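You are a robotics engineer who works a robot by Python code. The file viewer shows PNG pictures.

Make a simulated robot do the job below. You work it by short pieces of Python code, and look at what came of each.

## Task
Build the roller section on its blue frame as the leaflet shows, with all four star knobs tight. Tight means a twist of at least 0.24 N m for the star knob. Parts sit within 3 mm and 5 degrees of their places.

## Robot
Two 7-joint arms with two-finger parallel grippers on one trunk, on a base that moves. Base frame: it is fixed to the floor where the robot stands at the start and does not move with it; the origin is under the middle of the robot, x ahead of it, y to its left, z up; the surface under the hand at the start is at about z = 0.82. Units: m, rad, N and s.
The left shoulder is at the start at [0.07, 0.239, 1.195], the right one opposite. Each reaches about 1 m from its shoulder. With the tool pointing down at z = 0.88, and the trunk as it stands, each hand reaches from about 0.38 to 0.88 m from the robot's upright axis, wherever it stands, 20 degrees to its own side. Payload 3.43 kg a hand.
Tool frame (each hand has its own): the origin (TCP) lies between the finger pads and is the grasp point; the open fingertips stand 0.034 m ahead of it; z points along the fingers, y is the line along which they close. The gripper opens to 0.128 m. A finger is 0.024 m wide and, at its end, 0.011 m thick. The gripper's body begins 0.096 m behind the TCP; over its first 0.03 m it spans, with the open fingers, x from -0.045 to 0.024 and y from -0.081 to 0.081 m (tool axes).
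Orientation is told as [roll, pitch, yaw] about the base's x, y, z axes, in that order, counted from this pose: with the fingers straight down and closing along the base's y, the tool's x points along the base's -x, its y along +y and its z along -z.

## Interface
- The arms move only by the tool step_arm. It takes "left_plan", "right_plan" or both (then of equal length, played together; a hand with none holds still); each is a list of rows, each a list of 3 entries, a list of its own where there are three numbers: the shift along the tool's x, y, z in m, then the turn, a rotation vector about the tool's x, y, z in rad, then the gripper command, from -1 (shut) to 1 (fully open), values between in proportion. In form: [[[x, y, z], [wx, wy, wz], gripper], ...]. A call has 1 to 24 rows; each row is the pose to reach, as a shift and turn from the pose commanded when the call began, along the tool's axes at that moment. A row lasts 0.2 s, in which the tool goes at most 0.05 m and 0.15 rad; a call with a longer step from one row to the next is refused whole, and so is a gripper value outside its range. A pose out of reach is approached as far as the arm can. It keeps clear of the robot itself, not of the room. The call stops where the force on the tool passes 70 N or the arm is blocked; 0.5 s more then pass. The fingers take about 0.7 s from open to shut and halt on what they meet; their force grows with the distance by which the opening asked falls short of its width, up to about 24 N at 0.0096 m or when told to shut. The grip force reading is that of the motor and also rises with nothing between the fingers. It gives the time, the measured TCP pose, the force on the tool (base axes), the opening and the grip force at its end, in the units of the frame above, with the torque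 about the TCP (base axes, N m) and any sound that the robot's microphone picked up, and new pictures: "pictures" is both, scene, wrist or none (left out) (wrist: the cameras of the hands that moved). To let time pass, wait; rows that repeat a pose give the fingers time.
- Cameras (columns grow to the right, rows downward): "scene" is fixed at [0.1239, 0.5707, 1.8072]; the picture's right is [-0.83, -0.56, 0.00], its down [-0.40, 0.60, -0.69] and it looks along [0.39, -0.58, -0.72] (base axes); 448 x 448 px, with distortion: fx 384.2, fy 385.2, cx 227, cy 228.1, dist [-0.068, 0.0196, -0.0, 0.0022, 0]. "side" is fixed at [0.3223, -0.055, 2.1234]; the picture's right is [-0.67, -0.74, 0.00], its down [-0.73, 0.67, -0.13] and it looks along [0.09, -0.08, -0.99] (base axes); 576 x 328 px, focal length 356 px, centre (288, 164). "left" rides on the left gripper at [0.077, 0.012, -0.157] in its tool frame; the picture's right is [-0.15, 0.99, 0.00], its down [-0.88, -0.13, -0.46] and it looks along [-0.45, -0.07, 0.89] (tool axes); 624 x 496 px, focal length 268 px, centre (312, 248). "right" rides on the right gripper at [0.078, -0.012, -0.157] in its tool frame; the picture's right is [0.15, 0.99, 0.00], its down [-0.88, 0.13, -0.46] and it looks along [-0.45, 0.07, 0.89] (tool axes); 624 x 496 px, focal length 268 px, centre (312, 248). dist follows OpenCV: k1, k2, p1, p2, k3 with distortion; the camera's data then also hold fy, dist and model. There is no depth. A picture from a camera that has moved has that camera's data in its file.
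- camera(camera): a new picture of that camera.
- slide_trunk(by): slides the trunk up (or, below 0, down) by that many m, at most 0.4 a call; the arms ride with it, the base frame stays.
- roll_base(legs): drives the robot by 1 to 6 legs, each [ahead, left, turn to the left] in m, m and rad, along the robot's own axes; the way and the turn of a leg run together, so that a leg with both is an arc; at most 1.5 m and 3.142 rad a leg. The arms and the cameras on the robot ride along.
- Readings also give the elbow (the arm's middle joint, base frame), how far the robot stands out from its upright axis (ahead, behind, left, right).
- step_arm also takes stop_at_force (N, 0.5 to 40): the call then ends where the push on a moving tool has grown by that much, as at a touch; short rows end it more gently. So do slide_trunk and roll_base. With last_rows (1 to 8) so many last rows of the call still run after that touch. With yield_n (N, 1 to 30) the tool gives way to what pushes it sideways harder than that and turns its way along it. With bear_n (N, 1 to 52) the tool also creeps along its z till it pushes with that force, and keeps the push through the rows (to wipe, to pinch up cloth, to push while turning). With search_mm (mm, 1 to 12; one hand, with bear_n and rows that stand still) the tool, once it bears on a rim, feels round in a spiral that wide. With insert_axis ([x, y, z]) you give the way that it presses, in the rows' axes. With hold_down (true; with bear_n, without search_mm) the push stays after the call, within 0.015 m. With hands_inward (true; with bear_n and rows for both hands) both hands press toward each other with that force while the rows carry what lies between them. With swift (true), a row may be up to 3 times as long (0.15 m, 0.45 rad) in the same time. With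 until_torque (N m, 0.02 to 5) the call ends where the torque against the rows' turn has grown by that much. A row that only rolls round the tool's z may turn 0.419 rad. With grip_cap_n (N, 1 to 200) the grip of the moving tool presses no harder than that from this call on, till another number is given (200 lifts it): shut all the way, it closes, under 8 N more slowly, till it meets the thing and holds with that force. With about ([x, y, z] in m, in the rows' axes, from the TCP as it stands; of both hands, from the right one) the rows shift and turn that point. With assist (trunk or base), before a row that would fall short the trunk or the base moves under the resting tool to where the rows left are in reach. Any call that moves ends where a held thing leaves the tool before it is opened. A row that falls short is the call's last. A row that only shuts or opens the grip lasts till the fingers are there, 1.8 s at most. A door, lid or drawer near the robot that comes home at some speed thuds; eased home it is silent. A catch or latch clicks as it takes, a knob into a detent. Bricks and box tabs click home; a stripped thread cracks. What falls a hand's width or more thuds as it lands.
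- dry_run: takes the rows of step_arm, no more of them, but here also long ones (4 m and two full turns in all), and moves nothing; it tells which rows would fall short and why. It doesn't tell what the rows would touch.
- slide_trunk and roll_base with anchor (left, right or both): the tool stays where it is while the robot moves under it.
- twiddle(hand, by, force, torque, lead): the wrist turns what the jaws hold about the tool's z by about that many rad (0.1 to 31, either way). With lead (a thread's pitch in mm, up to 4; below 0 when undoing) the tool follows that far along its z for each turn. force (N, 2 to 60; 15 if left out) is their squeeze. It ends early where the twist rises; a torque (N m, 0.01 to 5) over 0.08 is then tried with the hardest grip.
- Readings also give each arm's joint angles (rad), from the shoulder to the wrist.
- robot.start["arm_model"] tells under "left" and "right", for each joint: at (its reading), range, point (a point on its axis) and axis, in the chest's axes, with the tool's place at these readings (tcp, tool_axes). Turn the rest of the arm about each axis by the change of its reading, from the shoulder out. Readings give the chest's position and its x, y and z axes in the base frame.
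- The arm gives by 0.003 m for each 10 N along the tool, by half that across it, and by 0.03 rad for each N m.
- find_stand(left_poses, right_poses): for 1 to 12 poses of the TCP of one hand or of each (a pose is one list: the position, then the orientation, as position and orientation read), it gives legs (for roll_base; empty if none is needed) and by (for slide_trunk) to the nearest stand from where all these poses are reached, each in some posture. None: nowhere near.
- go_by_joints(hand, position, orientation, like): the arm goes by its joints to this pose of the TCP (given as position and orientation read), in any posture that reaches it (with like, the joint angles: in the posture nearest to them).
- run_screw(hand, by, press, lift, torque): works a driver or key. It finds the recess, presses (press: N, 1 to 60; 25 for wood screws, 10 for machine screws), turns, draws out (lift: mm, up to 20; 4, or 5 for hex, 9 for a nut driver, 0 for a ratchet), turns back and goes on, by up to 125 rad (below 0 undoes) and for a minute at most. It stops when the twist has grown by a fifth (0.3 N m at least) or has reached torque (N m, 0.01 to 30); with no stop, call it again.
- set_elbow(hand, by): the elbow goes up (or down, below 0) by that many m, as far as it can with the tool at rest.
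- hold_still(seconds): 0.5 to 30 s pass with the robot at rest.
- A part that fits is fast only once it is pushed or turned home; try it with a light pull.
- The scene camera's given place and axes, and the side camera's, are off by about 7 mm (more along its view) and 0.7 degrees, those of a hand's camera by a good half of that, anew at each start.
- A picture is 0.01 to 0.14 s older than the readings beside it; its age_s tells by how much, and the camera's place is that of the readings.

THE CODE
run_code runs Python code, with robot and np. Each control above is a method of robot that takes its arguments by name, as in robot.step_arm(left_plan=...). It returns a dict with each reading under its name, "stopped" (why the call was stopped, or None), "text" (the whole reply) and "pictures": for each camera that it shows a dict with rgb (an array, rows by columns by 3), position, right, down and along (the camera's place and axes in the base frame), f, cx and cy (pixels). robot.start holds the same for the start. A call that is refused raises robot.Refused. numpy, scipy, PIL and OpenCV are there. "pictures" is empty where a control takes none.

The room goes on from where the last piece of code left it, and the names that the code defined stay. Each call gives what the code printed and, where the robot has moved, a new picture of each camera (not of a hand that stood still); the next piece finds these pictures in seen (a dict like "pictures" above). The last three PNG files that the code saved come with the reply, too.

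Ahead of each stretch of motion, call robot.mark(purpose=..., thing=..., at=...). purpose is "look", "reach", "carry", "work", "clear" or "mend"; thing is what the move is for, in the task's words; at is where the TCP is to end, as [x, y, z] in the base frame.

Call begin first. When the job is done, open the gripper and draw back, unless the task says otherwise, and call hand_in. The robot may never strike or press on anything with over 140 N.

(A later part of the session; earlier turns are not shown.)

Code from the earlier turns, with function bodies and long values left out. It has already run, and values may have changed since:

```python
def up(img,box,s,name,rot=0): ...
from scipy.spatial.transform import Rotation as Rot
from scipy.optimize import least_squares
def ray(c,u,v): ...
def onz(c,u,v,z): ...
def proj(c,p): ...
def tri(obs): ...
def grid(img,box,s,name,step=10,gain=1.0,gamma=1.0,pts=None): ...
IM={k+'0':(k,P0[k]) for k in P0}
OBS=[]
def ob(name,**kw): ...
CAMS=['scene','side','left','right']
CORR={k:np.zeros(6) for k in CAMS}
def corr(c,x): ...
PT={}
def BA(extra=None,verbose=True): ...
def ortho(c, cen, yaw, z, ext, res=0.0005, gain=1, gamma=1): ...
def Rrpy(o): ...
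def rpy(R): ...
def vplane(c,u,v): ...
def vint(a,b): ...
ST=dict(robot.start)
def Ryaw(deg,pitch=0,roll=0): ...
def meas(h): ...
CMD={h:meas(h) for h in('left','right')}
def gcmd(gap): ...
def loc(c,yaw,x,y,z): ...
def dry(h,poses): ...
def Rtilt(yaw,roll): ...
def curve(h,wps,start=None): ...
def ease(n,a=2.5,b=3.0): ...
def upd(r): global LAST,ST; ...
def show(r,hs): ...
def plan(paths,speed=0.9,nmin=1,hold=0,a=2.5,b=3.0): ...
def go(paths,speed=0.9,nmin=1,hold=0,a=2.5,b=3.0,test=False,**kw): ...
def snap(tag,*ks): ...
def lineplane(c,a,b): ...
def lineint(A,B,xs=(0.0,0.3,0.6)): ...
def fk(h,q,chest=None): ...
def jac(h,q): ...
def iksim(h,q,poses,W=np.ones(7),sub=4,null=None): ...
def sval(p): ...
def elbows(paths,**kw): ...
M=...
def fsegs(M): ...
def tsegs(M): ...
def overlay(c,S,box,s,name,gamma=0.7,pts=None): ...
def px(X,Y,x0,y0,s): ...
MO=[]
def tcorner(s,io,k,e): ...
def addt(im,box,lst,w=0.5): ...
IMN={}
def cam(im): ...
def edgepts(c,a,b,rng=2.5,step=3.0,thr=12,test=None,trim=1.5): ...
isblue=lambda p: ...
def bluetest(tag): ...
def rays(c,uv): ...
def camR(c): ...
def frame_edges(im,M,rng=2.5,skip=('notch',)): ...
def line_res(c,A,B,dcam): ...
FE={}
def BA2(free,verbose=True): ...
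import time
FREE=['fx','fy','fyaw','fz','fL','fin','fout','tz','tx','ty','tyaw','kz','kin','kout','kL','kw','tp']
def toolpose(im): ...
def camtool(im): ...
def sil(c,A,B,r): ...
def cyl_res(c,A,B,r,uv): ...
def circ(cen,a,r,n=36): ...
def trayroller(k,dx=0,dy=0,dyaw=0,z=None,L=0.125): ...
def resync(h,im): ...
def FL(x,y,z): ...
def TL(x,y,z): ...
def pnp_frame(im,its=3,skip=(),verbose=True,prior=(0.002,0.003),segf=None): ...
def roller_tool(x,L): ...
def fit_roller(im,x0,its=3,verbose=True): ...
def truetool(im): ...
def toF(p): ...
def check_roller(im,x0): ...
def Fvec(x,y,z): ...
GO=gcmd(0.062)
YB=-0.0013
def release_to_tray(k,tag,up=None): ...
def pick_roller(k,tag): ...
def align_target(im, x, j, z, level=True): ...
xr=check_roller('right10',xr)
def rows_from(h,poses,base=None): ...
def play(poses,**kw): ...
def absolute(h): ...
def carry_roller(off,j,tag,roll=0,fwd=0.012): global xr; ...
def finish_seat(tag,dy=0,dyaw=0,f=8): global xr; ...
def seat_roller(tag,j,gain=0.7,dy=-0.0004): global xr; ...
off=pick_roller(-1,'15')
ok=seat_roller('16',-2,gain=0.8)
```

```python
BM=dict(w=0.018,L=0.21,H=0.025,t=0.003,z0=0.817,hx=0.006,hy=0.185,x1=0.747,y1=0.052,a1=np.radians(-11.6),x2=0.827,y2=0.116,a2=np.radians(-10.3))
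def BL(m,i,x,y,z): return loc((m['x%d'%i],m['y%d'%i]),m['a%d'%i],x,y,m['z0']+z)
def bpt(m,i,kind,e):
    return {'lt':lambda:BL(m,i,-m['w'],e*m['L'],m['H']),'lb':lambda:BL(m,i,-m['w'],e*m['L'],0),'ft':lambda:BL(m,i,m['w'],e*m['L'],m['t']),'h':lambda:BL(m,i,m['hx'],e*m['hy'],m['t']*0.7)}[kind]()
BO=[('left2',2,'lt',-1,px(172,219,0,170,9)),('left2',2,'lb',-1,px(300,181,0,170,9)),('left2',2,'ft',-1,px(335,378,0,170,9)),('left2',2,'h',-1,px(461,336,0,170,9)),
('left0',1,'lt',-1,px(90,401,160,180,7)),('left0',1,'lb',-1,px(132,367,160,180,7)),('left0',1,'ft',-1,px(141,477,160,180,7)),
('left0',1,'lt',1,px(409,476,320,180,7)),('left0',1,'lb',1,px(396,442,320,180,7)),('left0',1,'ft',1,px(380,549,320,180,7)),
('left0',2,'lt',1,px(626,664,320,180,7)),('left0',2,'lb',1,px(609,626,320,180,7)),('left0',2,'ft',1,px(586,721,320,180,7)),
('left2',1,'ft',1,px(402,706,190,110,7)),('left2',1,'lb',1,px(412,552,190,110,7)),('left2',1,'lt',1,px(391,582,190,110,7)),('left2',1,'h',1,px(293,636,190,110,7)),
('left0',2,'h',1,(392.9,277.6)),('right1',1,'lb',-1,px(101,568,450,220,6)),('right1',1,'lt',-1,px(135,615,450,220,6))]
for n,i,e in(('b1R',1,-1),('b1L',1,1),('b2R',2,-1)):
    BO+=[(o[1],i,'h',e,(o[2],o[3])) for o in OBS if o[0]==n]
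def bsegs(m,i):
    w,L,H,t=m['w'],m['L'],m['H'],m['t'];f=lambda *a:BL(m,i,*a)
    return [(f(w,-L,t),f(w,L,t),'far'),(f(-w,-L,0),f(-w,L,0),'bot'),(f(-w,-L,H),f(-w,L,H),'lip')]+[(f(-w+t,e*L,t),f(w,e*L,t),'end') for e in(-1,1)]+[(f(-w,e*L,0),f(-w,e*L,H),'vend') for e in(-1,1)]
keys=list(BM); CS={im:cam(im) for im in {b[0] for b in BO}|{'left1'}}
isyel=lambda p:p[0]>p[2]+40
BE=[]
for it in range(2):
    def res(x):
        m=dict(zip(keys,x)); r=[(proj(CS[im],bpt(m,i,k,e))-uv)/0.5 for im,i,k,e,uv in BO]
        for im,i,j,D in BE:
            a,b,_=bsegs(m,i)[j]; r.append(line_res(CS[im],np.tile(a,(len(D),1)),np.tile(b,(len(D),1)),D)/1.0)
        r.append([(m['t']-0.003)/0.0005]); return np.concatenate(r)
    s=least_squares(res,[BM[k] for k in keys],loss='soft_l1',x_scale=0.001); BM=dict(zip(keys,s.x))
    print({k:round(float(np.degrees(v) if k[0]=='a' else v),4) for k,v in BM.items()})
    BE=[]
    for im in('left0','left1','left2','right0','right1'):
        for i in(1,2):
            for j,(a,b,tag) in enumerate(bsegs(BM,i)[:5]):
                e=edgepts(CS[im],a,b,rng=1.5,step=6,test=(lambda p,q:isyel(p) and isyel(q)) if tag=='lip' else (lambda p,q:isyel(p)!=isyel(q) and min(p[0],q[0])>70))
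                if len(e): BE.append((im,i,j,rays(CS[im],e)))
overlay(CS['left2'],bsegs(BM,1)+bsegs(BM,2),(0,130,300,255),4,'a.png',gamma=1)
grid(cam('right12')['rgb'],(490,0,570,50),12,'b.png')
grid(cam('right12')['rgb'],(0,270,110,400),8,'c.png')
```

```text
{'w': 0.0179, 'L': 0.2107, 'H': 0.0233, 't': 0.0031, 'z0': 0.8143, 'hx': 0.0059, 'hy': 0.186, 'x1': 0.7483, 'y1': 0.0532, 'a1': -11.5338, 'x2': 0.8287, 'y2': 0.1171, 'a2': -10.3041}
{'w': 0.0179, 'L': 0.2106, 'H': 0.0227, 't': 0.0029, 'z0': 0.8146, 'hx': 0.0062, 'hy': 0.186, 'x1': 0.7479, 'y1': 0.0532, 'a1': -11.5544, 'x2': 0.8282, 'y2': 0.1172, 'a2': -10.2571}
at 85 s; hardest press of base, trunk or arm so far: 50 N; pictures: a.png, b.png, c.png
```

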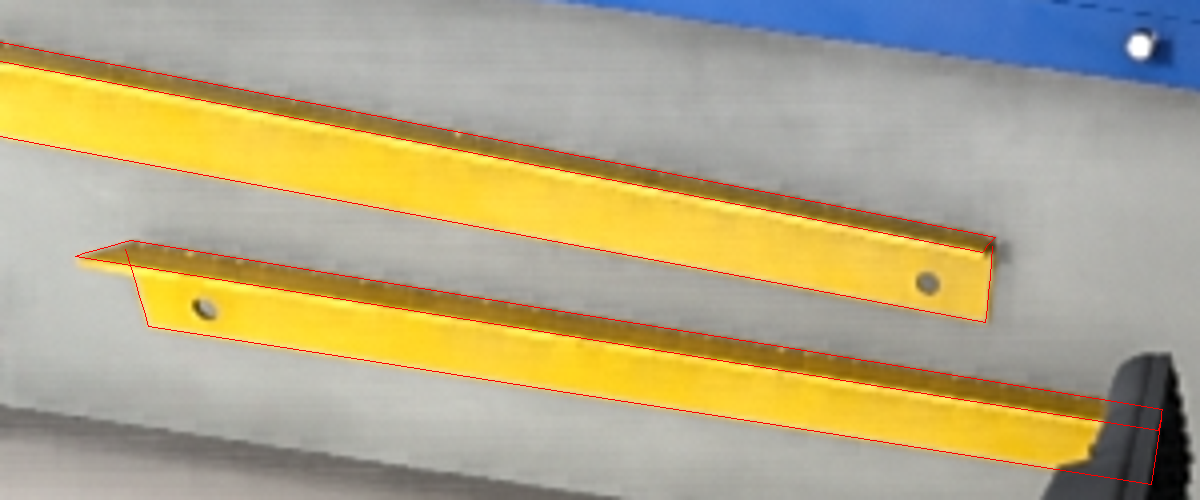

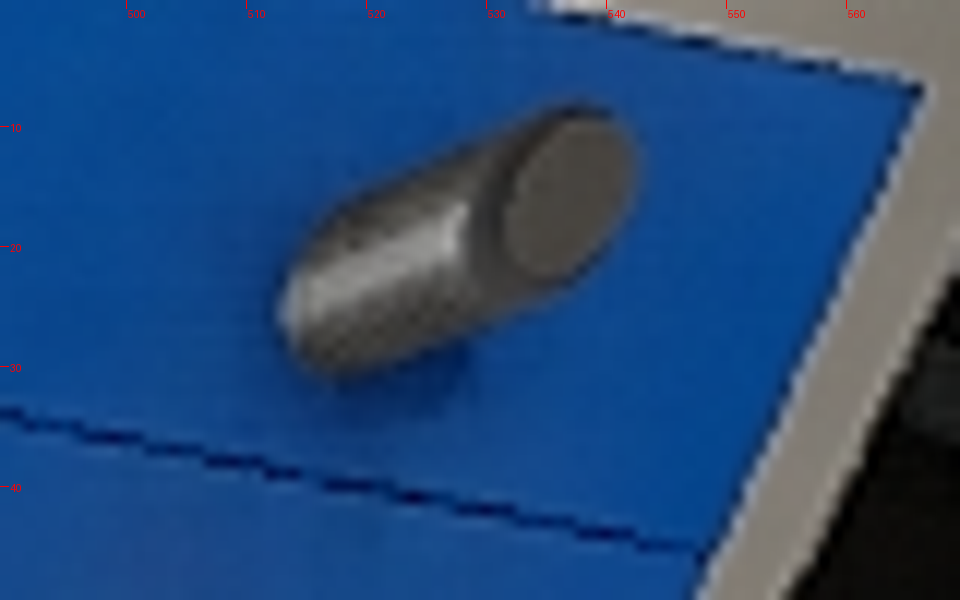

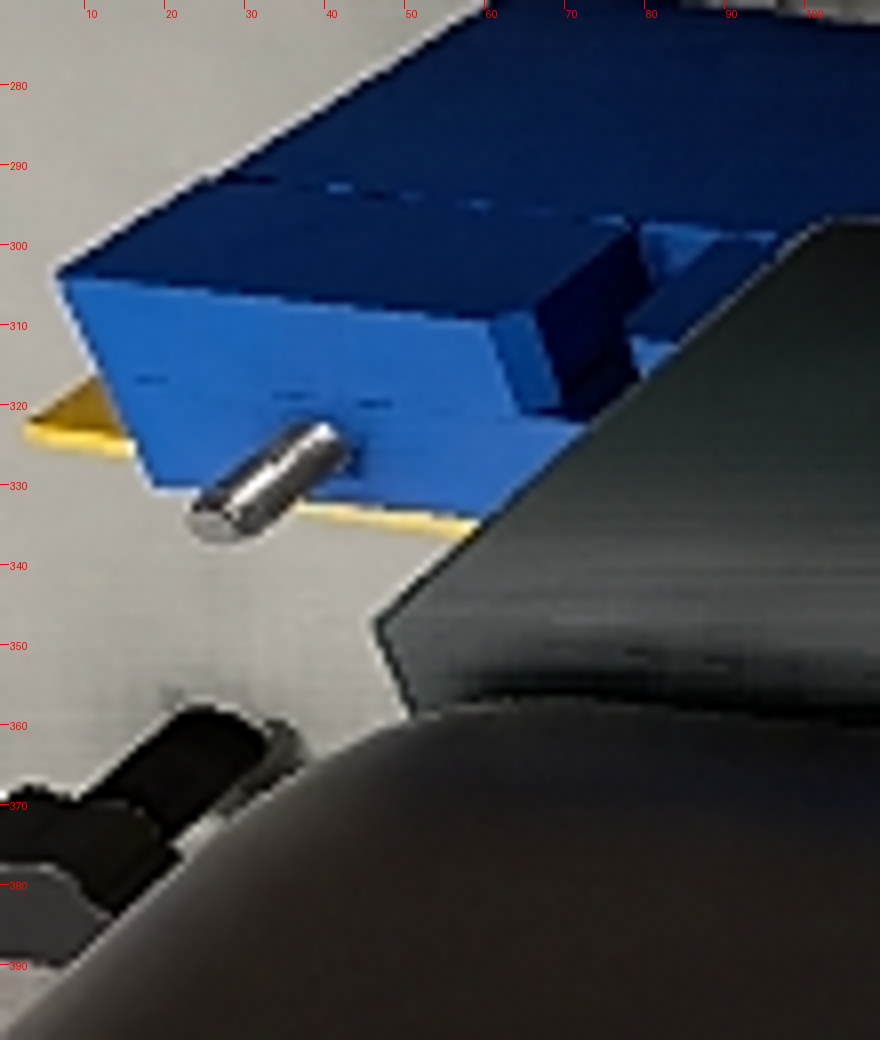

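```python
c=cam('right12'); b=onz(c,519.5,24,M['fz']); print('stud base',toF(b))
o,d=ray(c,536.5,15.5); t=((b-o)[:2]@d[:2])/(d[:2]@d[:2]); print('stud top',toF(o+t*d))
GB=gcmd(0.024)
ZT=0.817
def lipgrip(i): 
    p=BL(BM,i,-BM['w']+0.0015,0,0); p[2]=ZT+0.011+0.034; return p
a1=np.degrees(BM['a1']); a2=np.degrees(BM['a2'])
g1=lipgrip(1); Rb1=Ryaw(a1-90); g1=g1-Rb1@np.array([0,YB,0])
absolute('right'); p,R=CMD['right']
hv=g1+[0,0,0.05]
paths={'right':[(p+[0,0,0.05],R,GO),(p+[0.04,0.005,0.085],Ryaw(-20),GO),([0.63,0.04,0.99],Ryaw(-65),gcmd(0.04)),(hv+[-0.012,0,0.045],Rb1,GB),(hv,Rb1,GB)],
       'left':[([0.70,0.32,1.09],Ryaw(a2+90),GB)]}
elbows(paths)
r=go(paths,test=True)
if 'every row' in r['text']:
    robot.mark(purpose='clear',thing='steel roller',at=(p+[0,0,0.07]).tolist())
    play({'right':[(p,R,GO)]})
    robot.mark(purpose='reach',thing='yellow bar',at=g1.tolist())
    go(paths,speed=0.95)
    snap('17','right','left','side','scene')
    for h in('left','right'): print(toolpose(h+'17')[0],np.degrees(rpy(toolpose(h+'17')[1])))
    print(hv)
    overlay(cam('right17'),fsegs(M)+bsegs(BM,1)+bsegs(BM,2),(0,0,624,400),2,'a.png')
    overlay(cam('left17'),fsegs(M)+bsegs(BM,1)+bsegs(BM,2),(0,0,624,400),2,'b.png')
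```

```text
stud base [-0.15220347  0.18422198  0.8888411 ]
stud top [-0.15276762  0.183905    0.90304323]
right elbow s [-0.221, -0.22, -0.218, -0.212, -0.207, -0.201, -0.196, -0.189, -0.181, -0.171, -0.158, -0.143, -0.126, -0.11, -0.098, -0.093, -0.091] end [ 0.496 -0.185  1.153] q [ 1.49 -0.05 -1.51  0.85 -1.68  1.57 -0.48]
left elbow s [0.542, 0.543, 0.545, 0.546, 0.547, 0.549, 0.55, 0.551, 0.552, 0.553, 0.553, 0.554, 0.555, 0.555, 0.556, 0.556, 0.556] end [0.412 0.49  1.277] q [ 1.85  0.69 -1.67  1.31 -1.39  1.7  -1.12]
17 rows every row is in reach
t 86.2 stopped: None
right pos [0.4842, 0.022, 0.8946] rpy [0.0, 0.34, -7.39] F [0.3, -0.2, 0.0] T [0.02, -0.03, 0.02] gap 0.0616 gf 0.1
   q [1.428, 0.253, -1.55, 1.951, -1.705, 1.606, -1.323] elbow [0.4854, -0.3169, 1.1243] err mm [-0.3, -0.4, -0.3]
  > right joints allow a turn about the tool's z of: [4.363, -1.571]
  > hardest press of base, trunk or arm so far: 50 N
  > stops so far: 1
t 91.2 stopped: None
right pos [0.7332, 0.0564, 0.9126] rpy [-0.34, 0.17, -101.7] F [0.5, 0.5, 0.3] T [0.0, 0.01, 0.0] gap 0.0237 gf 0.0
   q [1.497, -0.045, -1.504, 0.862, -1.667, 1.571, -0.466] elbow [0.4957, -0.1887, 1.1555] err mm [0.1, 0.1, 0.6]
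left pos [0.7013, 0.3192, 1.0909] rpy [-0.06, 0.11, 79.76] F [0.3, 0.7, 0.2] T [0.0, 0.02, 0.0] gap 0.0243 gf 0.0
   q [1.861, 0.7, -1.672, 1.326, -1.379, 1.702, -1.119] elbow [0.4077, 0.4891, 1.2809] err mm [1.3, -0.8, 0.9]
  > left joints allow a turn about the tool's z of: [1.745, -4.189]
  > right joints allow a turn about the tool's z of: [3.491, -2.443]
  > hardest press of base, trunk or arm so far: 50 N
  > stops so far: 1
[0.7016533  0.31909019 1.09054195] [-7.51485893e-02  2.03380456e-01  7.96873901e+01]
[0.73384801 0.05741332 0.91246276] [  -0.44381606    0.18650349 -101.75093017]
[0.73312111 0.05625982 0.912     ]
at 91 s; hardest press of base, trunk or arm so far: 50 N; pictures: scene, right, left, side, a.png, b.png
```

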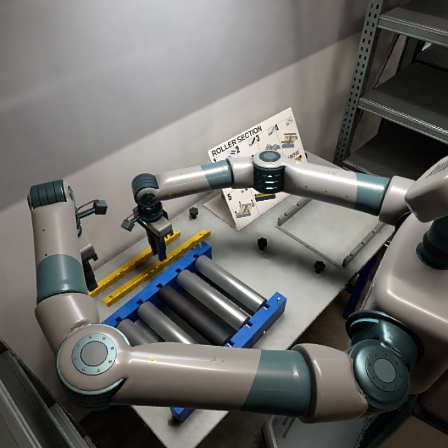

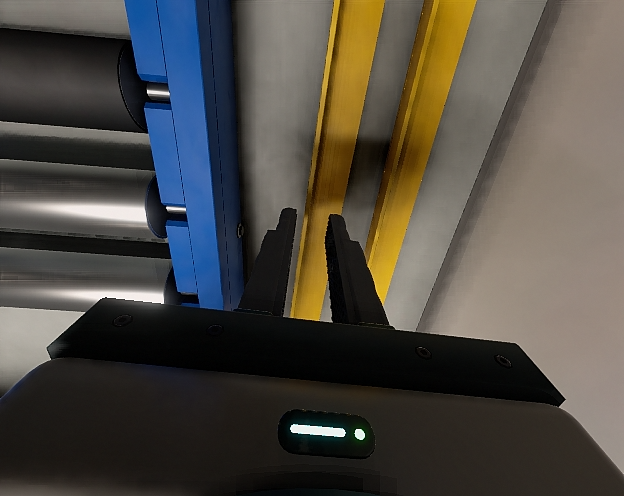

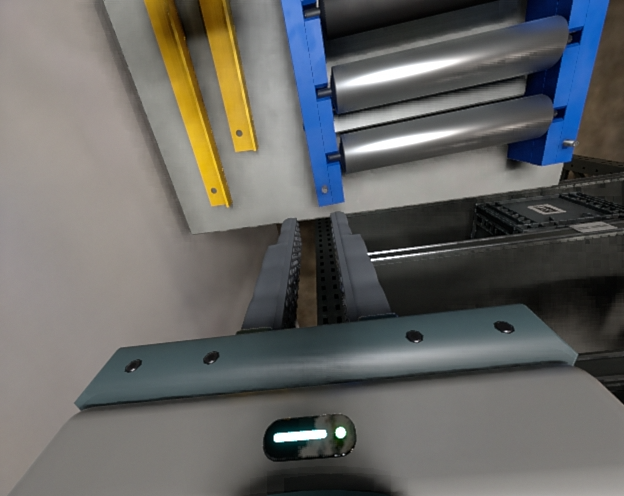

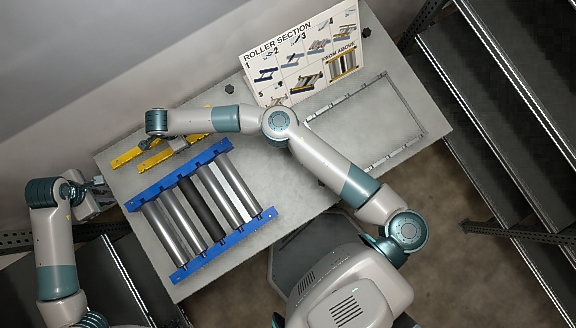

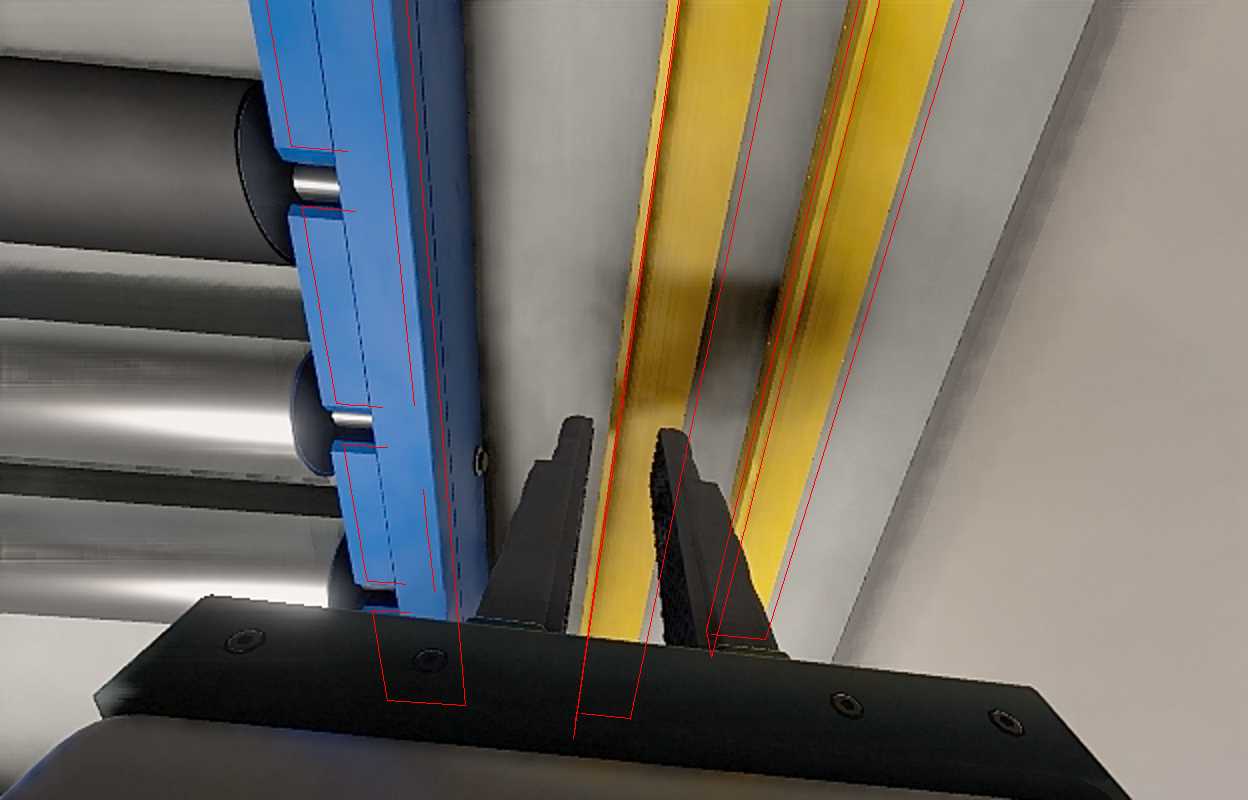

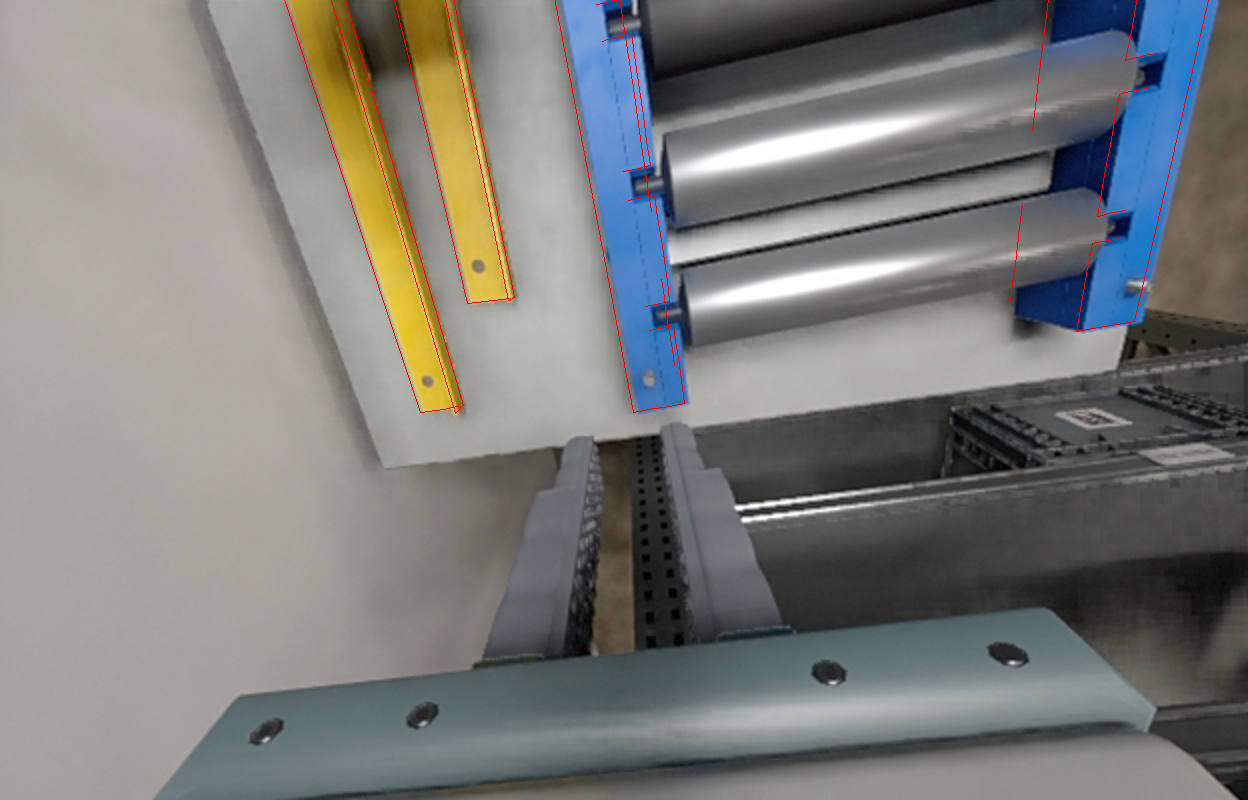

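```python
def bar_edges(im,m,i,rng=2.0,step=6):
    c=cam(im); ids=[];uv=[]
    for j,(a,b,tag) in enumerate(bsegs(m,i)[:5]):
        if tag in('lip','bot'):
            # only where the camera sees the lip's outer face well
            n=Rot.from_euler('z',m['a%d'%i]).apply([-1,0,0]); v=c['position']-a
            if v@n/abs(v[2])<0.12: continue
        e=edgepts(c,a,b,rng=rng,step=step,test=(lambda p,q:isyel(p) and isyel(q)) if tag=='lip' else (lambda p,q:isyel(p)!=isyel(q) and min(p[0],q[0])>60))
        ids+=[j]*len(e);uv+=list(e)
    return np.array(ids,int),np.array(uv).reshape(-1,2)
IMN['right17']=np.array([0.005,0,0,0,0,0.])
def clip_seg(c,a,b):
    da,db=(a-c['position'])@c['along'],(b-c['position'])@c['along']
    ts=np.linspace(0,1,81); Pp=a+np.outer(ts,b-a); ok=(Pp-c['position'])@c['along']>0.04
    if not ok.any(): return None
    uv=proj(c,Pp); H,W=c['rgb'].shape[:2]; ok&=(uv[:,0]>-10)&(uv[:,0]<W+10)&(uv[:,1]>-10)&(uv[:,1]<H+10)
    if ok.sum()<2: return None
    return Pp[ok][0],Pp[ok][-1]
_edgepts=edgepts
def edgepts(c,a,b,**kw):
    s=clip_seg(c,a,b)
    if s is None: return np.zeros((0,2))
    return _edgepts(c,*s,**kw)
def gripmask(im,uv):
    h=IM[im][0]
    if h not in('left','right') or len(uv)==0: return np.ones(len(uv),bool)
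    u=uv[:,0] if h=='right' else 623-uv[:,0]; v=uv[:,1]
    lim=np.where(u<100,np.interp(u,[0,45,100],[385,345,294]),np.interp(u,[100,515,565,624],[294,338,395,450]))
    return v<lim-2
def bluetest(tag):
    if tag.startswith('out'): return lambda a,b:(isblue(a)!=isblue(b)) and max(a[0],b[0])>80 or (isblue(a) and isblue(b) and abs(a[2]-b[2])>40)
    if tag.startswith(('end','bot')): return lambda a,b:(isblue(a)!=isblue(b)) and max(a[0],b[0])>80
    return lambda a,b: isblue(a) and isblue(b)
_frame_edges=frame_edges
def frame_edges(im,M,**kw):
    ids,uv=_frame_edges(im,M,**kw); k=gripmask(im,uv); return ids[k],uv[k]
pnp_frame('right17',prior=(0.006,0.003))
pnp_frame('left17')
BEd={}
def BA3(free,bfree,verbose=True,nfev=12):
    names=sorted({o[0] for o in OBS})
    for n in names:
        if n not in PT: PT[n]=tri([(cam(o[1]),o[2],o[3]) for o in OBS if o[0]==n])[0]
    used={o[1] for o in OBS}|{o[1] for o in MO}|set(FE)|{k[0] for k in BEd}
    hims=[im for im in IM if im in used and IM[im][0] in('left','right')]
    x0=np.concatenate([CORR[k] for k in CAMS]+[IMN.get(im,np.zeros(6)) for im in hims]+[[M[k] for k in free],[BM[k] for k in bfree]]+[PT[n] for n in names])
    o1=24;o2=o1+6*len(hims);o2b=o2+len(free);o3=o2b+len(bfree); idx={n:o3+3*i for i,n in enumerate(names)}
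    D={im:rays(IM[im][1],FE[im][1]) for im in FE if len(FE[im][0])}
    DB={k:rays(IM[k[0]][1],v[1]) for k,v in BEd.items() if len(v[0])}
    cache={}
    def getc(im,x):
        key=(im,x.tobytes())
        if key not in cache: cache[key]=corr(IM[im][1],x)
        return cache[key]
    def res(x):
        m=dict(M); m.update(zip(free,x[o2:o2b])); bm=dict(BM); bm.update(zip(bfree,x[o2b:o3]))
        cs={im:getc(im,x[6*CAMS.index(IM[im][0]):6*CAMS.index(IM[im][0])+6]+(x[o1+6*hims.index(im):o1+6*hims.index(im)+6] if im in hims else 0)) for im in used}
        r=[]
        for n,im,u,v,w in OBS: r.append((proj(cs[im],x[idx[n]:idx[n]+3])-[u,v])/w)
        for f,im,u,v,w in MO: r.append((proj(cs[im],f(m))-[u,v])/w)
        for im,i,k,e,uv in BO: r.append((proj(cs[im],bpt(bm,i,k,e))-uv)/0.6)
        S=fsegs(m);A=np.array([s[0] for s in S]);B=np.array([s[1] for s in S])
        for im in D: r.append(line_res(cs[im],A[FE[im][0]],B[FE[im][0]],D[im])/1.0)
        SB={i:np.array([s[:2] for s in bsegs(bm,i)]) for i in(1,2)}
        for k in DB: s=SB[k[1]][BEd[k][0]]; r.append(line_res(cs[k[0]],s[:,0],s[:,1],DB[k])/1.0)
        r.append([(bm['t']-0.003)/0.0005])
        for i,k in enumerate(CAMS):
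            s=(0.005,0.008) if i<2 else (0.0025,0.005)
            r+=[x[6*i:6*i+3]/s[0],x[6*i+3:6*i+6]/s[1]]
        for i in range(len(hims)): r+=[x[o1+6*i:o1+6*i+3]/0.0007,x[o1+6*i+3:o1+6*i+6]/0.0015]
        return np.concatenate(r)
    s=least_squares(res,x0,loss='soft_l1',f_scale=1.0,x_scale=0.001,max_nfev=nfev); x=s.x
    for i,k in enumerate(CAMS): CORR[k]=x[6*i:6*i+6]
    for i,im in enumerate(hims): IMN[im]=x[o1+6*i:o1+6*i+6]
    M.update(zip(free,x[o2:o2b])); BM.update(zip(bfree,x[o2b:o3]))
    for n in names: PT[n]=x[idx[n]:idx[n]+3]
    for k in CAMS: print(k,np.round(CORR[k][:3]*1000,1),np.round(np.degrees(CORR[k][3:]),2))
    for k in hims: print(' ',k,np.round(IMN[k][:3]*1000,1),np.round(np.degrees(IMN[k][3:]),2))
    print({k:round(float(np.degrees(v) if 'yaw' in k else v),4) for k,v in M.items()})
    print({k:round(float(np.degrees(v) if k[0]=='a' else v),4) for k,v in BM.items()})
    print({n:np.round(PT[n],4).tolist() for n in names if n[0] in 'kl'})
for im in('right4','right5','right12','right14','right16','right17','left17'): FE[im]=frame_edges(im,M,skip=('zzz',)); print(im,len(FE[im][0]))
FE.pop('right6',None)
for im in('left0','left1','left2','right0','right1','right17','left17'):
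    for i in(1,2): BEd[(im,i)]=bar_edges(im,BM,i,rng=2.5 if im.endswith('17') else 1.5)
t0=time.time(); BA3(FREE+['nw'],list(BM)); print(time.time()-t0)
overlay(cam('right17'),fsegs(M)+bsegs(BM,1)+bsegs(BM,2),(100,0,520,340),3,'a.png',pts=np.vstack([FE['right17'][1],BEd[('right17',1)][1],BEd[('right17',2)][1]]))
```

```text
right17 n 56 shift [ 2.9 -2.8  4. ] [ 0.04  0.06 -0.11] med 0.16312819390561475
left17 n 98 shift [-3.1 -0.5  1. ] [ 0.   -0.03 -0.09] med 0.11123693087984865
right4 117
right5 86
right12 80
right14 96
right16 105
right17 56
left17 99
scene [-2.6  1.6 -1.5] [-0.36 -0.2   0.2 ]
side [ 0.4 -2.2 -0.8] [-0.51  0.19 -0.33]
left [-1.9 -2.8 -4.4] [-0.09  0.1  -0.1 ]
right [ 0.2 -2.9  0.5] [-0.37 -0.03  0.06]
  right0 [ 0.1 -0.5 -0. ] [ 0.05 -0.01 -0.03]
  left0 [-0.1 -0.3  0.2] [ 0.02  0.02 -0.03]
  right1 [-0.2  0.2  0.7] [ 0.01 -0.09  0.06]
  left1 [ 0.3 -0.  -0.4] [-0.    0.    0.03]
  right2 [ 0.1  0.1 -0.5] [-0.05  0.05  0.01]
  left2 [ 0.   0.2 -1.1] [-0.   -0.03  0.01]
  right4 [-0.2 -0.1 -0.4] [ 0.   -0.05  0.02]
  right5 [ 0.1 -0.6 -1. ] [0.04 0.02 0.  ]
  right12 [-0.1  0.4  0.3] [-0.03  0.02 -0.07]
  right14 [-0.3  0.1  0.8] [-0.01 -0.08  0.04]
  right16 [ 0.3  0.2 -1. ] [0.02 0.02 0.05]
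  right17 [ 0.2 -0.2  3.3] [-0.05  0.15 -0.15]
  left17 [-0.3 -0.1  1.3] [-0.02  0.01 -0.02]
{'fx': 0.5149, 'fy': 0.1694, 'fyaw': -7.8178, 'fz': 0.89, 'fL': 0.2105, 'fin': 0.1283, 'fout': 0.1641, 'fp': 0.075, 'nw': 0.0076, 'nx': 0.144, 'tz': 0.8209, 'tx': 0.3455, 'ty': -0.4688, 'tyaw': -10.3373, 'rz': 0.845, 'kz': 0.8518, 'kin': 0.129, 'kout': 0.1411, 'kL': 0.1748, 'kw': 0.0089, 'tp': 0.0721, 'rr': 0.0251, 'rL': 0.1225}
{'w': 0.0176, 'L': 0.2103, 'H': 0.0227, 't': 0.0035, 'z0': 0.8166, 'hx': 0.0061, 'hy': 0.1857, 'x1': 0.7453, 'y1': 0.053, 'a1': -11.6339, 'x2': 0.8259, 'y2': 0.1166, 'a2': -10.3127}
{'kA': [0.5044, -0.196, 0.8522], 'kB': [0.3037, -0.2102, 0.8525], 'kC': [0.7876, -0.1883, 0.8463], 'kD': [0.6059, -0.7158, 0.8514], 'leafL': [0.6138, -0.2183, 0.8218]}
18.98089838027954
at 91 s; hardest press of base, trunk or arm so far: 50 N; pictures: a.png
```

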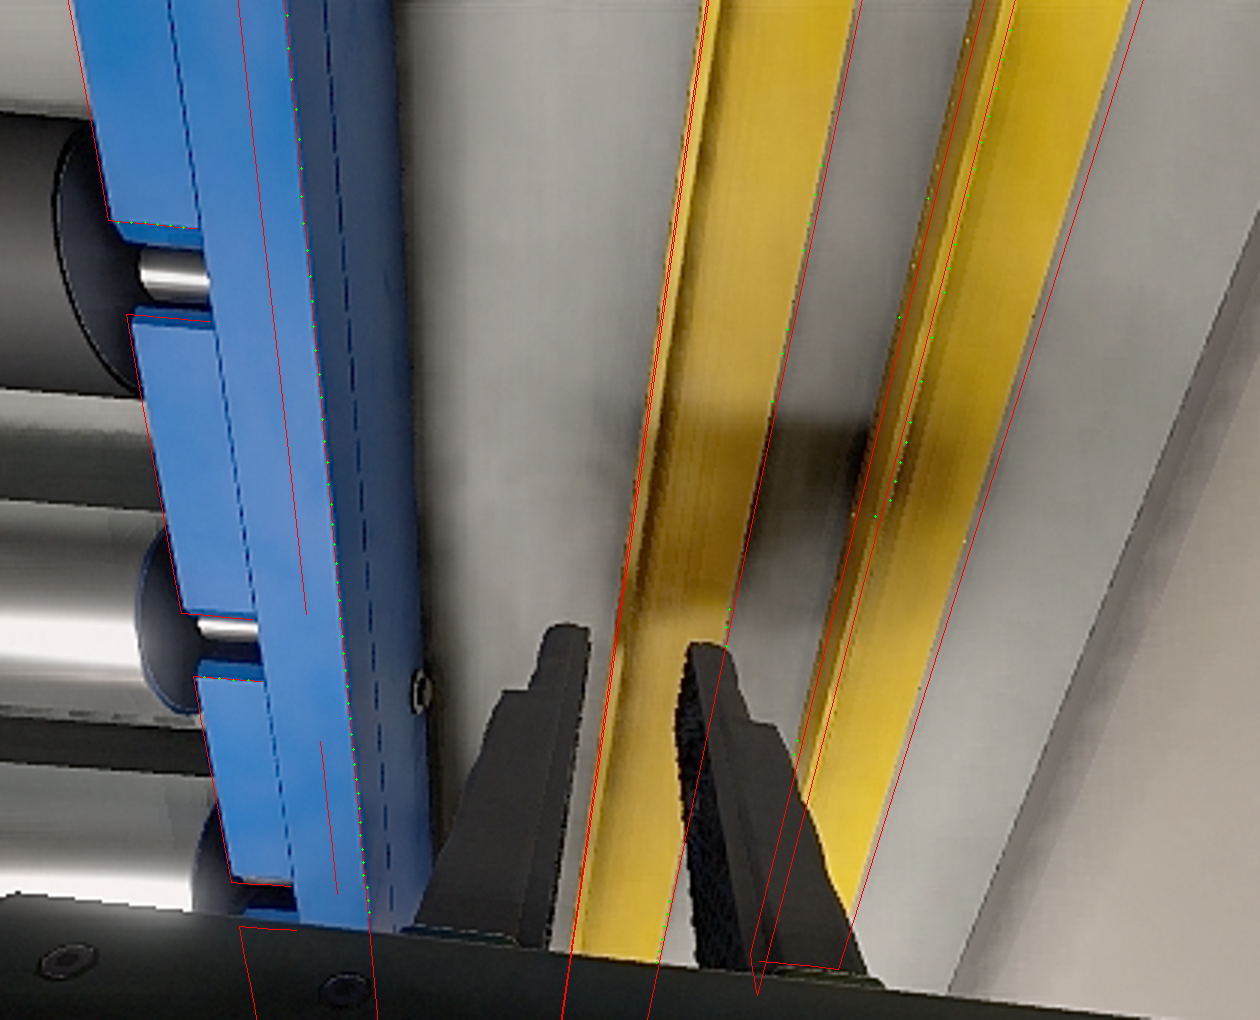

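```python
def fcorner(s,k,e,end):
    return lambda M: loc((M['fx'],M['fy']),M['fyaw'],s*M['nx' if end else 'fin'],k*M['fp']+e*M['nw'],M['fz'])
for key,XY in [((1,0,1,0),(110,221)),((1,0,1,1),(199,229)),((1,0,-1,0),(133,323)),((1,0,-1,1),(214,329)),((1,-1,1,0),(182,612)),((1,-1,1,1),(254,618)),((1,-1,-1,0),(197,678)),((1,-1,-1,1),(264,682)),((1,-2,1,0),(232,881)),((1,-2,1,1),(294,885))]:
    MO.append((fcorner(*key),'right17',*px(*XY,100,0,3),0.4))
ids,uv=FE['right17']; S=fsegs(M); k=np.array([S[i][2].startswith('out') for i in ids]); FE['right17']=(ids[k],uv[k])
IMN['right17']=np.array([0.002,0,0,0,0,0.])
for i in(1,2): BEd.pop(('right17',i))
BA3(FREE+['nw','nx'],list(BM),nfev=8)
for im in('right17','left17'):
    for i in(1,2): BEd[(im,i)]=bar_edges(im,BM,i,rng=2.5)
BA3(FREE+['nw','nx'],list(BM),nfev=10)
overlay(cam('right17'),fsegs(M)+bsegs(BM,1)+bsegs(BM,2),(100,0,520,340),3,'a.png',pts=np.vstack([FE['right17'][1],BEd[('right17',1)][1],BEd[('right17',2)][1]]))
overlay(cam('left17'),fsegs(M)+bsegs(BM,1)+bsegs(BM,2),(130,0,624,230),3,'b.png',pts=np.vstack([FE['left17'][1],BEd[('left17',1)][1],BEd[('left17',2)][1]]))
```

```text
scene [-2.6  1.6 -1.4] [-0.36 -0.21  0.2 ]
side [ 0.3 -2.2 -0.6] [-0.51  0.19 -0.32]
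left [-1.8 -2.7 -4.2] [-0.07  0.09 -0.11]
right [ 0.5 -2.3  0.7] [-0.31 -0.03  0.07]
  right0 [-0.1 -0.5 -0. ] [ 0.04 -0.02 -0.04]
  left0 [-0.  -0.2  0.2] [ 0.02  0.02 -0.03]
  right1 [-0.3  0.2  0.7] [ 0.   -0.09  0.05]
  left1 [ 0.2  0.  -0.3] [ 0.   -0.    0.03]
  right2 [ 0.  -0.  -0.5] [-0.05  0.04  0.01]
  left2 [-0.   0.2 -1.2] [-0.   -0.02  0.  ]
  right4 [-0.1 -0.1 -0.6] [ 0.01 -0.04  0.03]
  right5 [ 0.2 -0.6 -1.3] [0.04 0.02 0.  ]
  right12 [0.1 0.5 0. ] [-0.03  0.02 -0.06]
  right14 [-0.2  0.2  0.6] [-0.01 -0.07  0.04]
  right16 [ 0.2  0.3 -1.4] [0.02 0.02 0.04]
  right17 [ 0.4 -0.   1.7] [ 0.02  0.03 -0.02]
  left17 [-0.3 -0.1  1.1] [-0.02  0.01 -0.02]
{'fx': 0.515, 'fy': 0.1695, 'fyaw': -7.8221, 'fz': 0.8904, 'fL': 0.2102, 'fin': 0.1281, 'fout': 0.164, 'fp': 0.075, 'nw': 0.0081, 'nx': 0.1443, 'tz': 0.8213, 'tx': 0.3456, 'ty': -0.4686, 'tyaw': -10.3433, 'rz': 0.845, 'kz': 0.8521, 'kin': 0.129, 'kout': 0.141, 'kL': 0.1747, 'kw': 0.0089, 'tp': 0.0721, 'rr': 0.0251, 'rL': 0.1225}
{'w': 0.0179, 'L': 0.2103, 'H': 0.0225, 't': 0.0029, 'z0': 0.8167, 'hx': 0.0061, 'hy': 0.1857, 'x1': 0.7456, 'y1': 0.053, 'a1': -11.6129, 'x2': 0.8259, 'y2': 0.1166, 'a2': -10.2977}
{'kA': [0.5045, -0.1959, 0.8522], 'kB': [0.3038, -0.21, 0.8526], 'kC': [0.7877, -0.1882, 0.8463], 'kD': [0.606, -0.7157, 0.8513], 'leafL': [0.6139, -0.2183, 0.8218]}
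scene [-3.   1.  -0.6] [-0.39 -0.2   0.19]
side [-0.4 -2.1 -0. ] [-0.51  0.21 -0.32]
left [-2.  -2.2 -3.7] [ 0.01  0.11 -0.11]
right [ 0.5 -1.8  0.6] [-0.24 -0.01  0.1 ]
  right0 [ 0.1 -0.3  0.2] [ 0.04 -0.03 -0.05]
  left0 [ 0.  -0.1  0.2] [ 0.01  0.02 -0.03]
  right1 [-0.1  0.3  0.9] [-0.   -0.1   0.03]
  left1 [ 0.3  0.2 -0.5] [-0.01 -0.01  0.03]
  right2 [ 0.1 -0.1 -0.5] [-0.05  0.05 -0.  ]
  left2 [-0.1  0.1 -1.1] [ 0.01 -0.04  0.01]
  right4 [-0.1 -0.2 -0.4] [ 0.   -0.04  0.02]
  right5 [ 0.1 -0.7 -1. ] [ 0.04  0.03 -0.01]
  right12 [-0.   0.5  0.1] [-0.04  0.01 -0.07]
  right14 [-0.3  0.1  0.9] [-0.02 -0.07  0.03]
  right16 [ 0.2  0.3 -1.2] [0.02 0.02 0.03]
  right17 [ 0.1 -0.1  0.7] [-0.01  0.27  0.02]
  left17 [-0.4 -0.3  1.3] [-0.01  0.03 -0.01]
{'fx': 0.5151, 'fy': 0.1696, 'fyaw': -7.8181, 'fz': 0.8905, 'fL': 0.2101, 'fin': 0.1281, 'fout': 0.1639, 'fp': 0.075, 'nw': 0.0081, 'nx': 0.1442, 'tz': 0.8214, 'tx': 0.3456, 'ty': -0.4684, 'tyaw': -10.3541, 'rz': 0.845, 'kz': 0.8523, 'kin': 0.1289, 'kout': 0.141, 'kL': 0.1747, 'kw': 0.0089, 'tp': 0.0721, 'rr': 0.0251, 'rL': 0.1225}
{'w': 0.0178, 'L': 0.2101, 'H': 0.0227, 't': 0.003, 'z0': 0.8167, 'hx': 0.0061, 'hy': 0.1856, 'x1': 0.7454, 'y1': 0.053, 'a1': -11.6106, 'x2': 0.8256, 'y2': 0.1167, 'a2': -10.3084}
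{'kA': [0.5046, -0.1956, 0.8522], 'kB': [0.3039, -0.2097, 0.8528], 'kC': [0.7877, -0.188, 0.8462], 'kD': [0.6058, -0.7153, 0.8517], 'leafL': [0.6139, -0.218, 0.8217]}
at 91 s; hardest press of base, trunk or arm so far: 50 N; pictures: a.png, b.png
```

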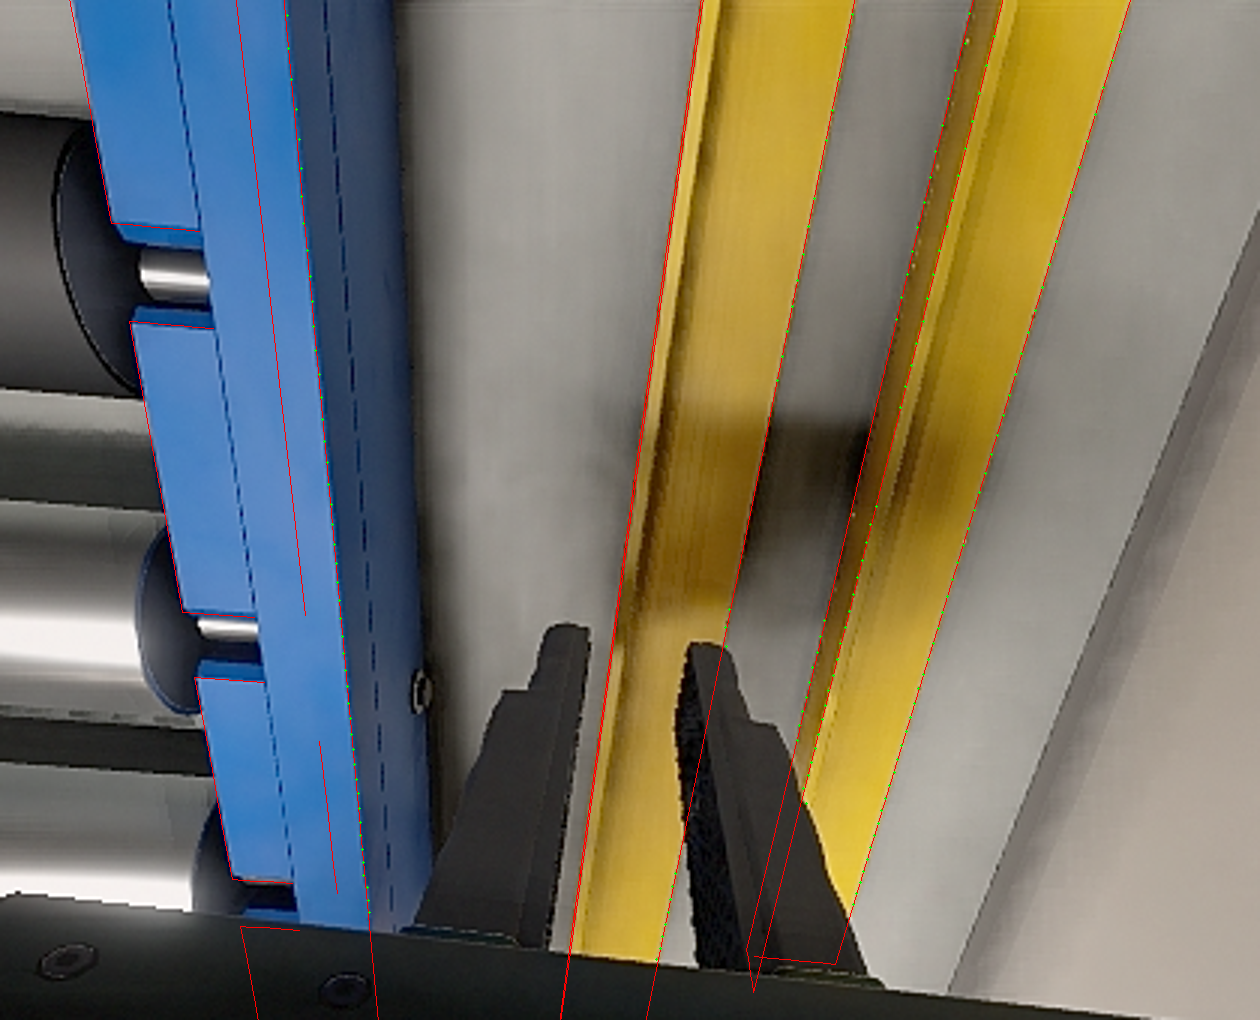

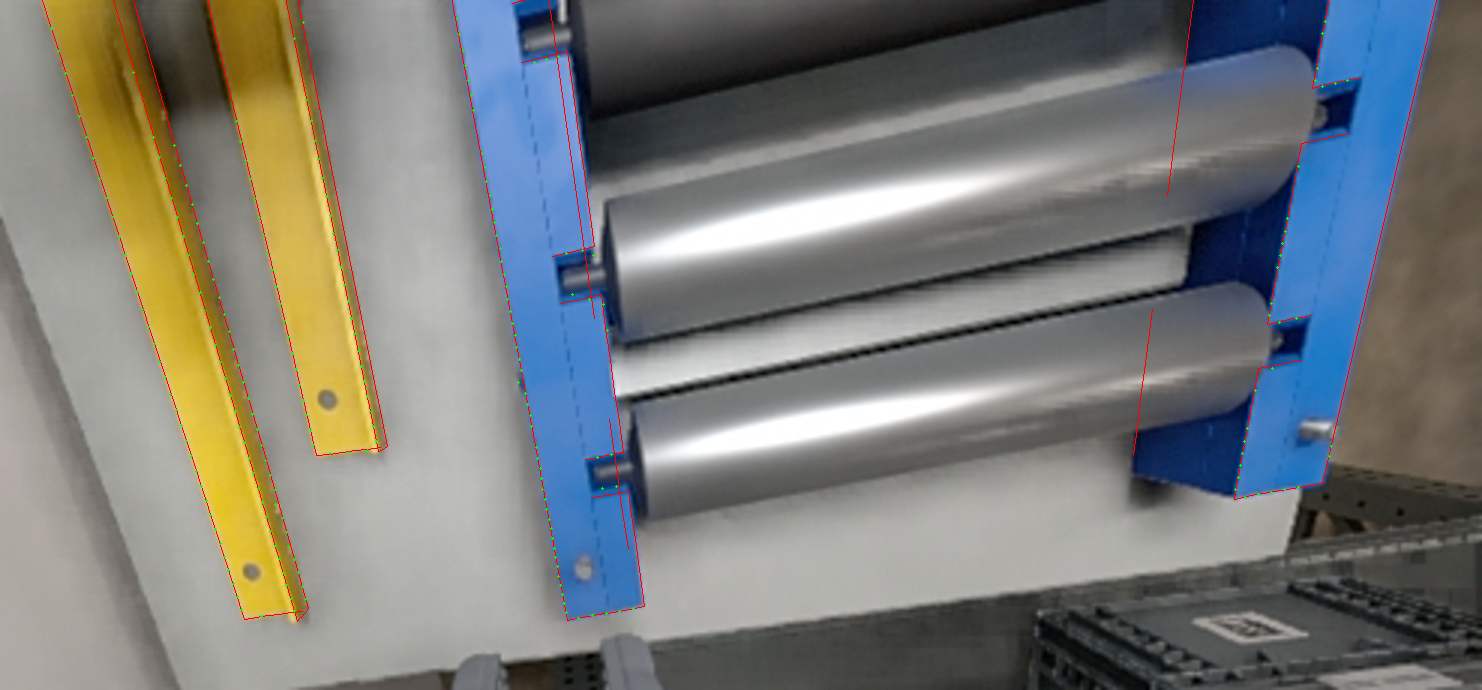

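```python
x_,_=fit_roller('right14',np.array([-0.0088,-0.001,0.021,0,0])); YB=float(x_[1]); print('YB',YB)
FYd=np.degrees(M['fyaw']); a1=np.degrees(BM['a1']); a2=np.degrees(BM['a2']); ZT=BM['z0']
def to_cmd(im,pt,Rtrue):
    p,R=truetool(im); pr,Rr=toolpose(im); return pr+(pt-p),Rtrue@R.T@Rr
def lipgrip(i): 
    p=BL(BM,i,-BM['w']+0.0015,0,0); p[2]=ZT+0.0115+0.034; return p
Rb1=Ryaw(a1-90); g1=lipgrip(1)-Rb1@np.array([0,YB,0])
resync('right','right17'); t,Rn=to_cmd('right17',g1,Rb1)
print(t,np.degrees(rpy(Rn)))
r=go({'right':[(t+[0,0,0.02],Rn,GB),(t,Rn,GB)]},nmin=5)
snap('18','right'); pnp_frame('right18',prior=(0.001,0.002))
p,R=truetool('right18'); print('true-target mm',np.round((p-g1)*1000,1),np.degrees(rpy(R)))
overlay(cam('right18'),fsegs(M)+bsegs(BM,1)+bsegs(BM,2),(60,0,520,340),3,'a.png')
```

```text
roller in tool [-7.3 -0.6 20.3] pitch,yaw [-0.28 -0.01] 155 34
YB -0.0005552650002901099
[0.72908135 0.05653325 0.86280194] [-2.45717711e-01 -2.94708980e-02 -1.01711250e+02]
t 92.8 stopped: None
right pos [0.7278, 0.0577, 0.8626] rpy [0.0, -0.23, -101.53] F [-0.6, -0.9, 0.7] T [0.01, -0.01, 0.0] gap 0.0237 gf 0.1
   q [1.436, -0.045, -1.539, 0.869, -1.702, 1.513, -0.454] elbow [0.4919, -0.188, 1.1252] err mm [-1.3, 1.2, -0.2]
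  > right joints allow a turn about the tool's z of: [3.491, -2.443]
  > hardest press of base, trunk or arm so far: 50 N
  > stops so far: 1
right18 n 53 shift [ 0.1 -1.2  0.6] [ 0.03  0.44 -0.02] med 0.34910377823418987
true-target mm [-1.   1.3  0.2] [   0.29933664   -0.19624261 -101.45505069]
at 93 s; hardest press of base, trunk or arm so far: 50 N; pictures: scene, right, side, a.png
```

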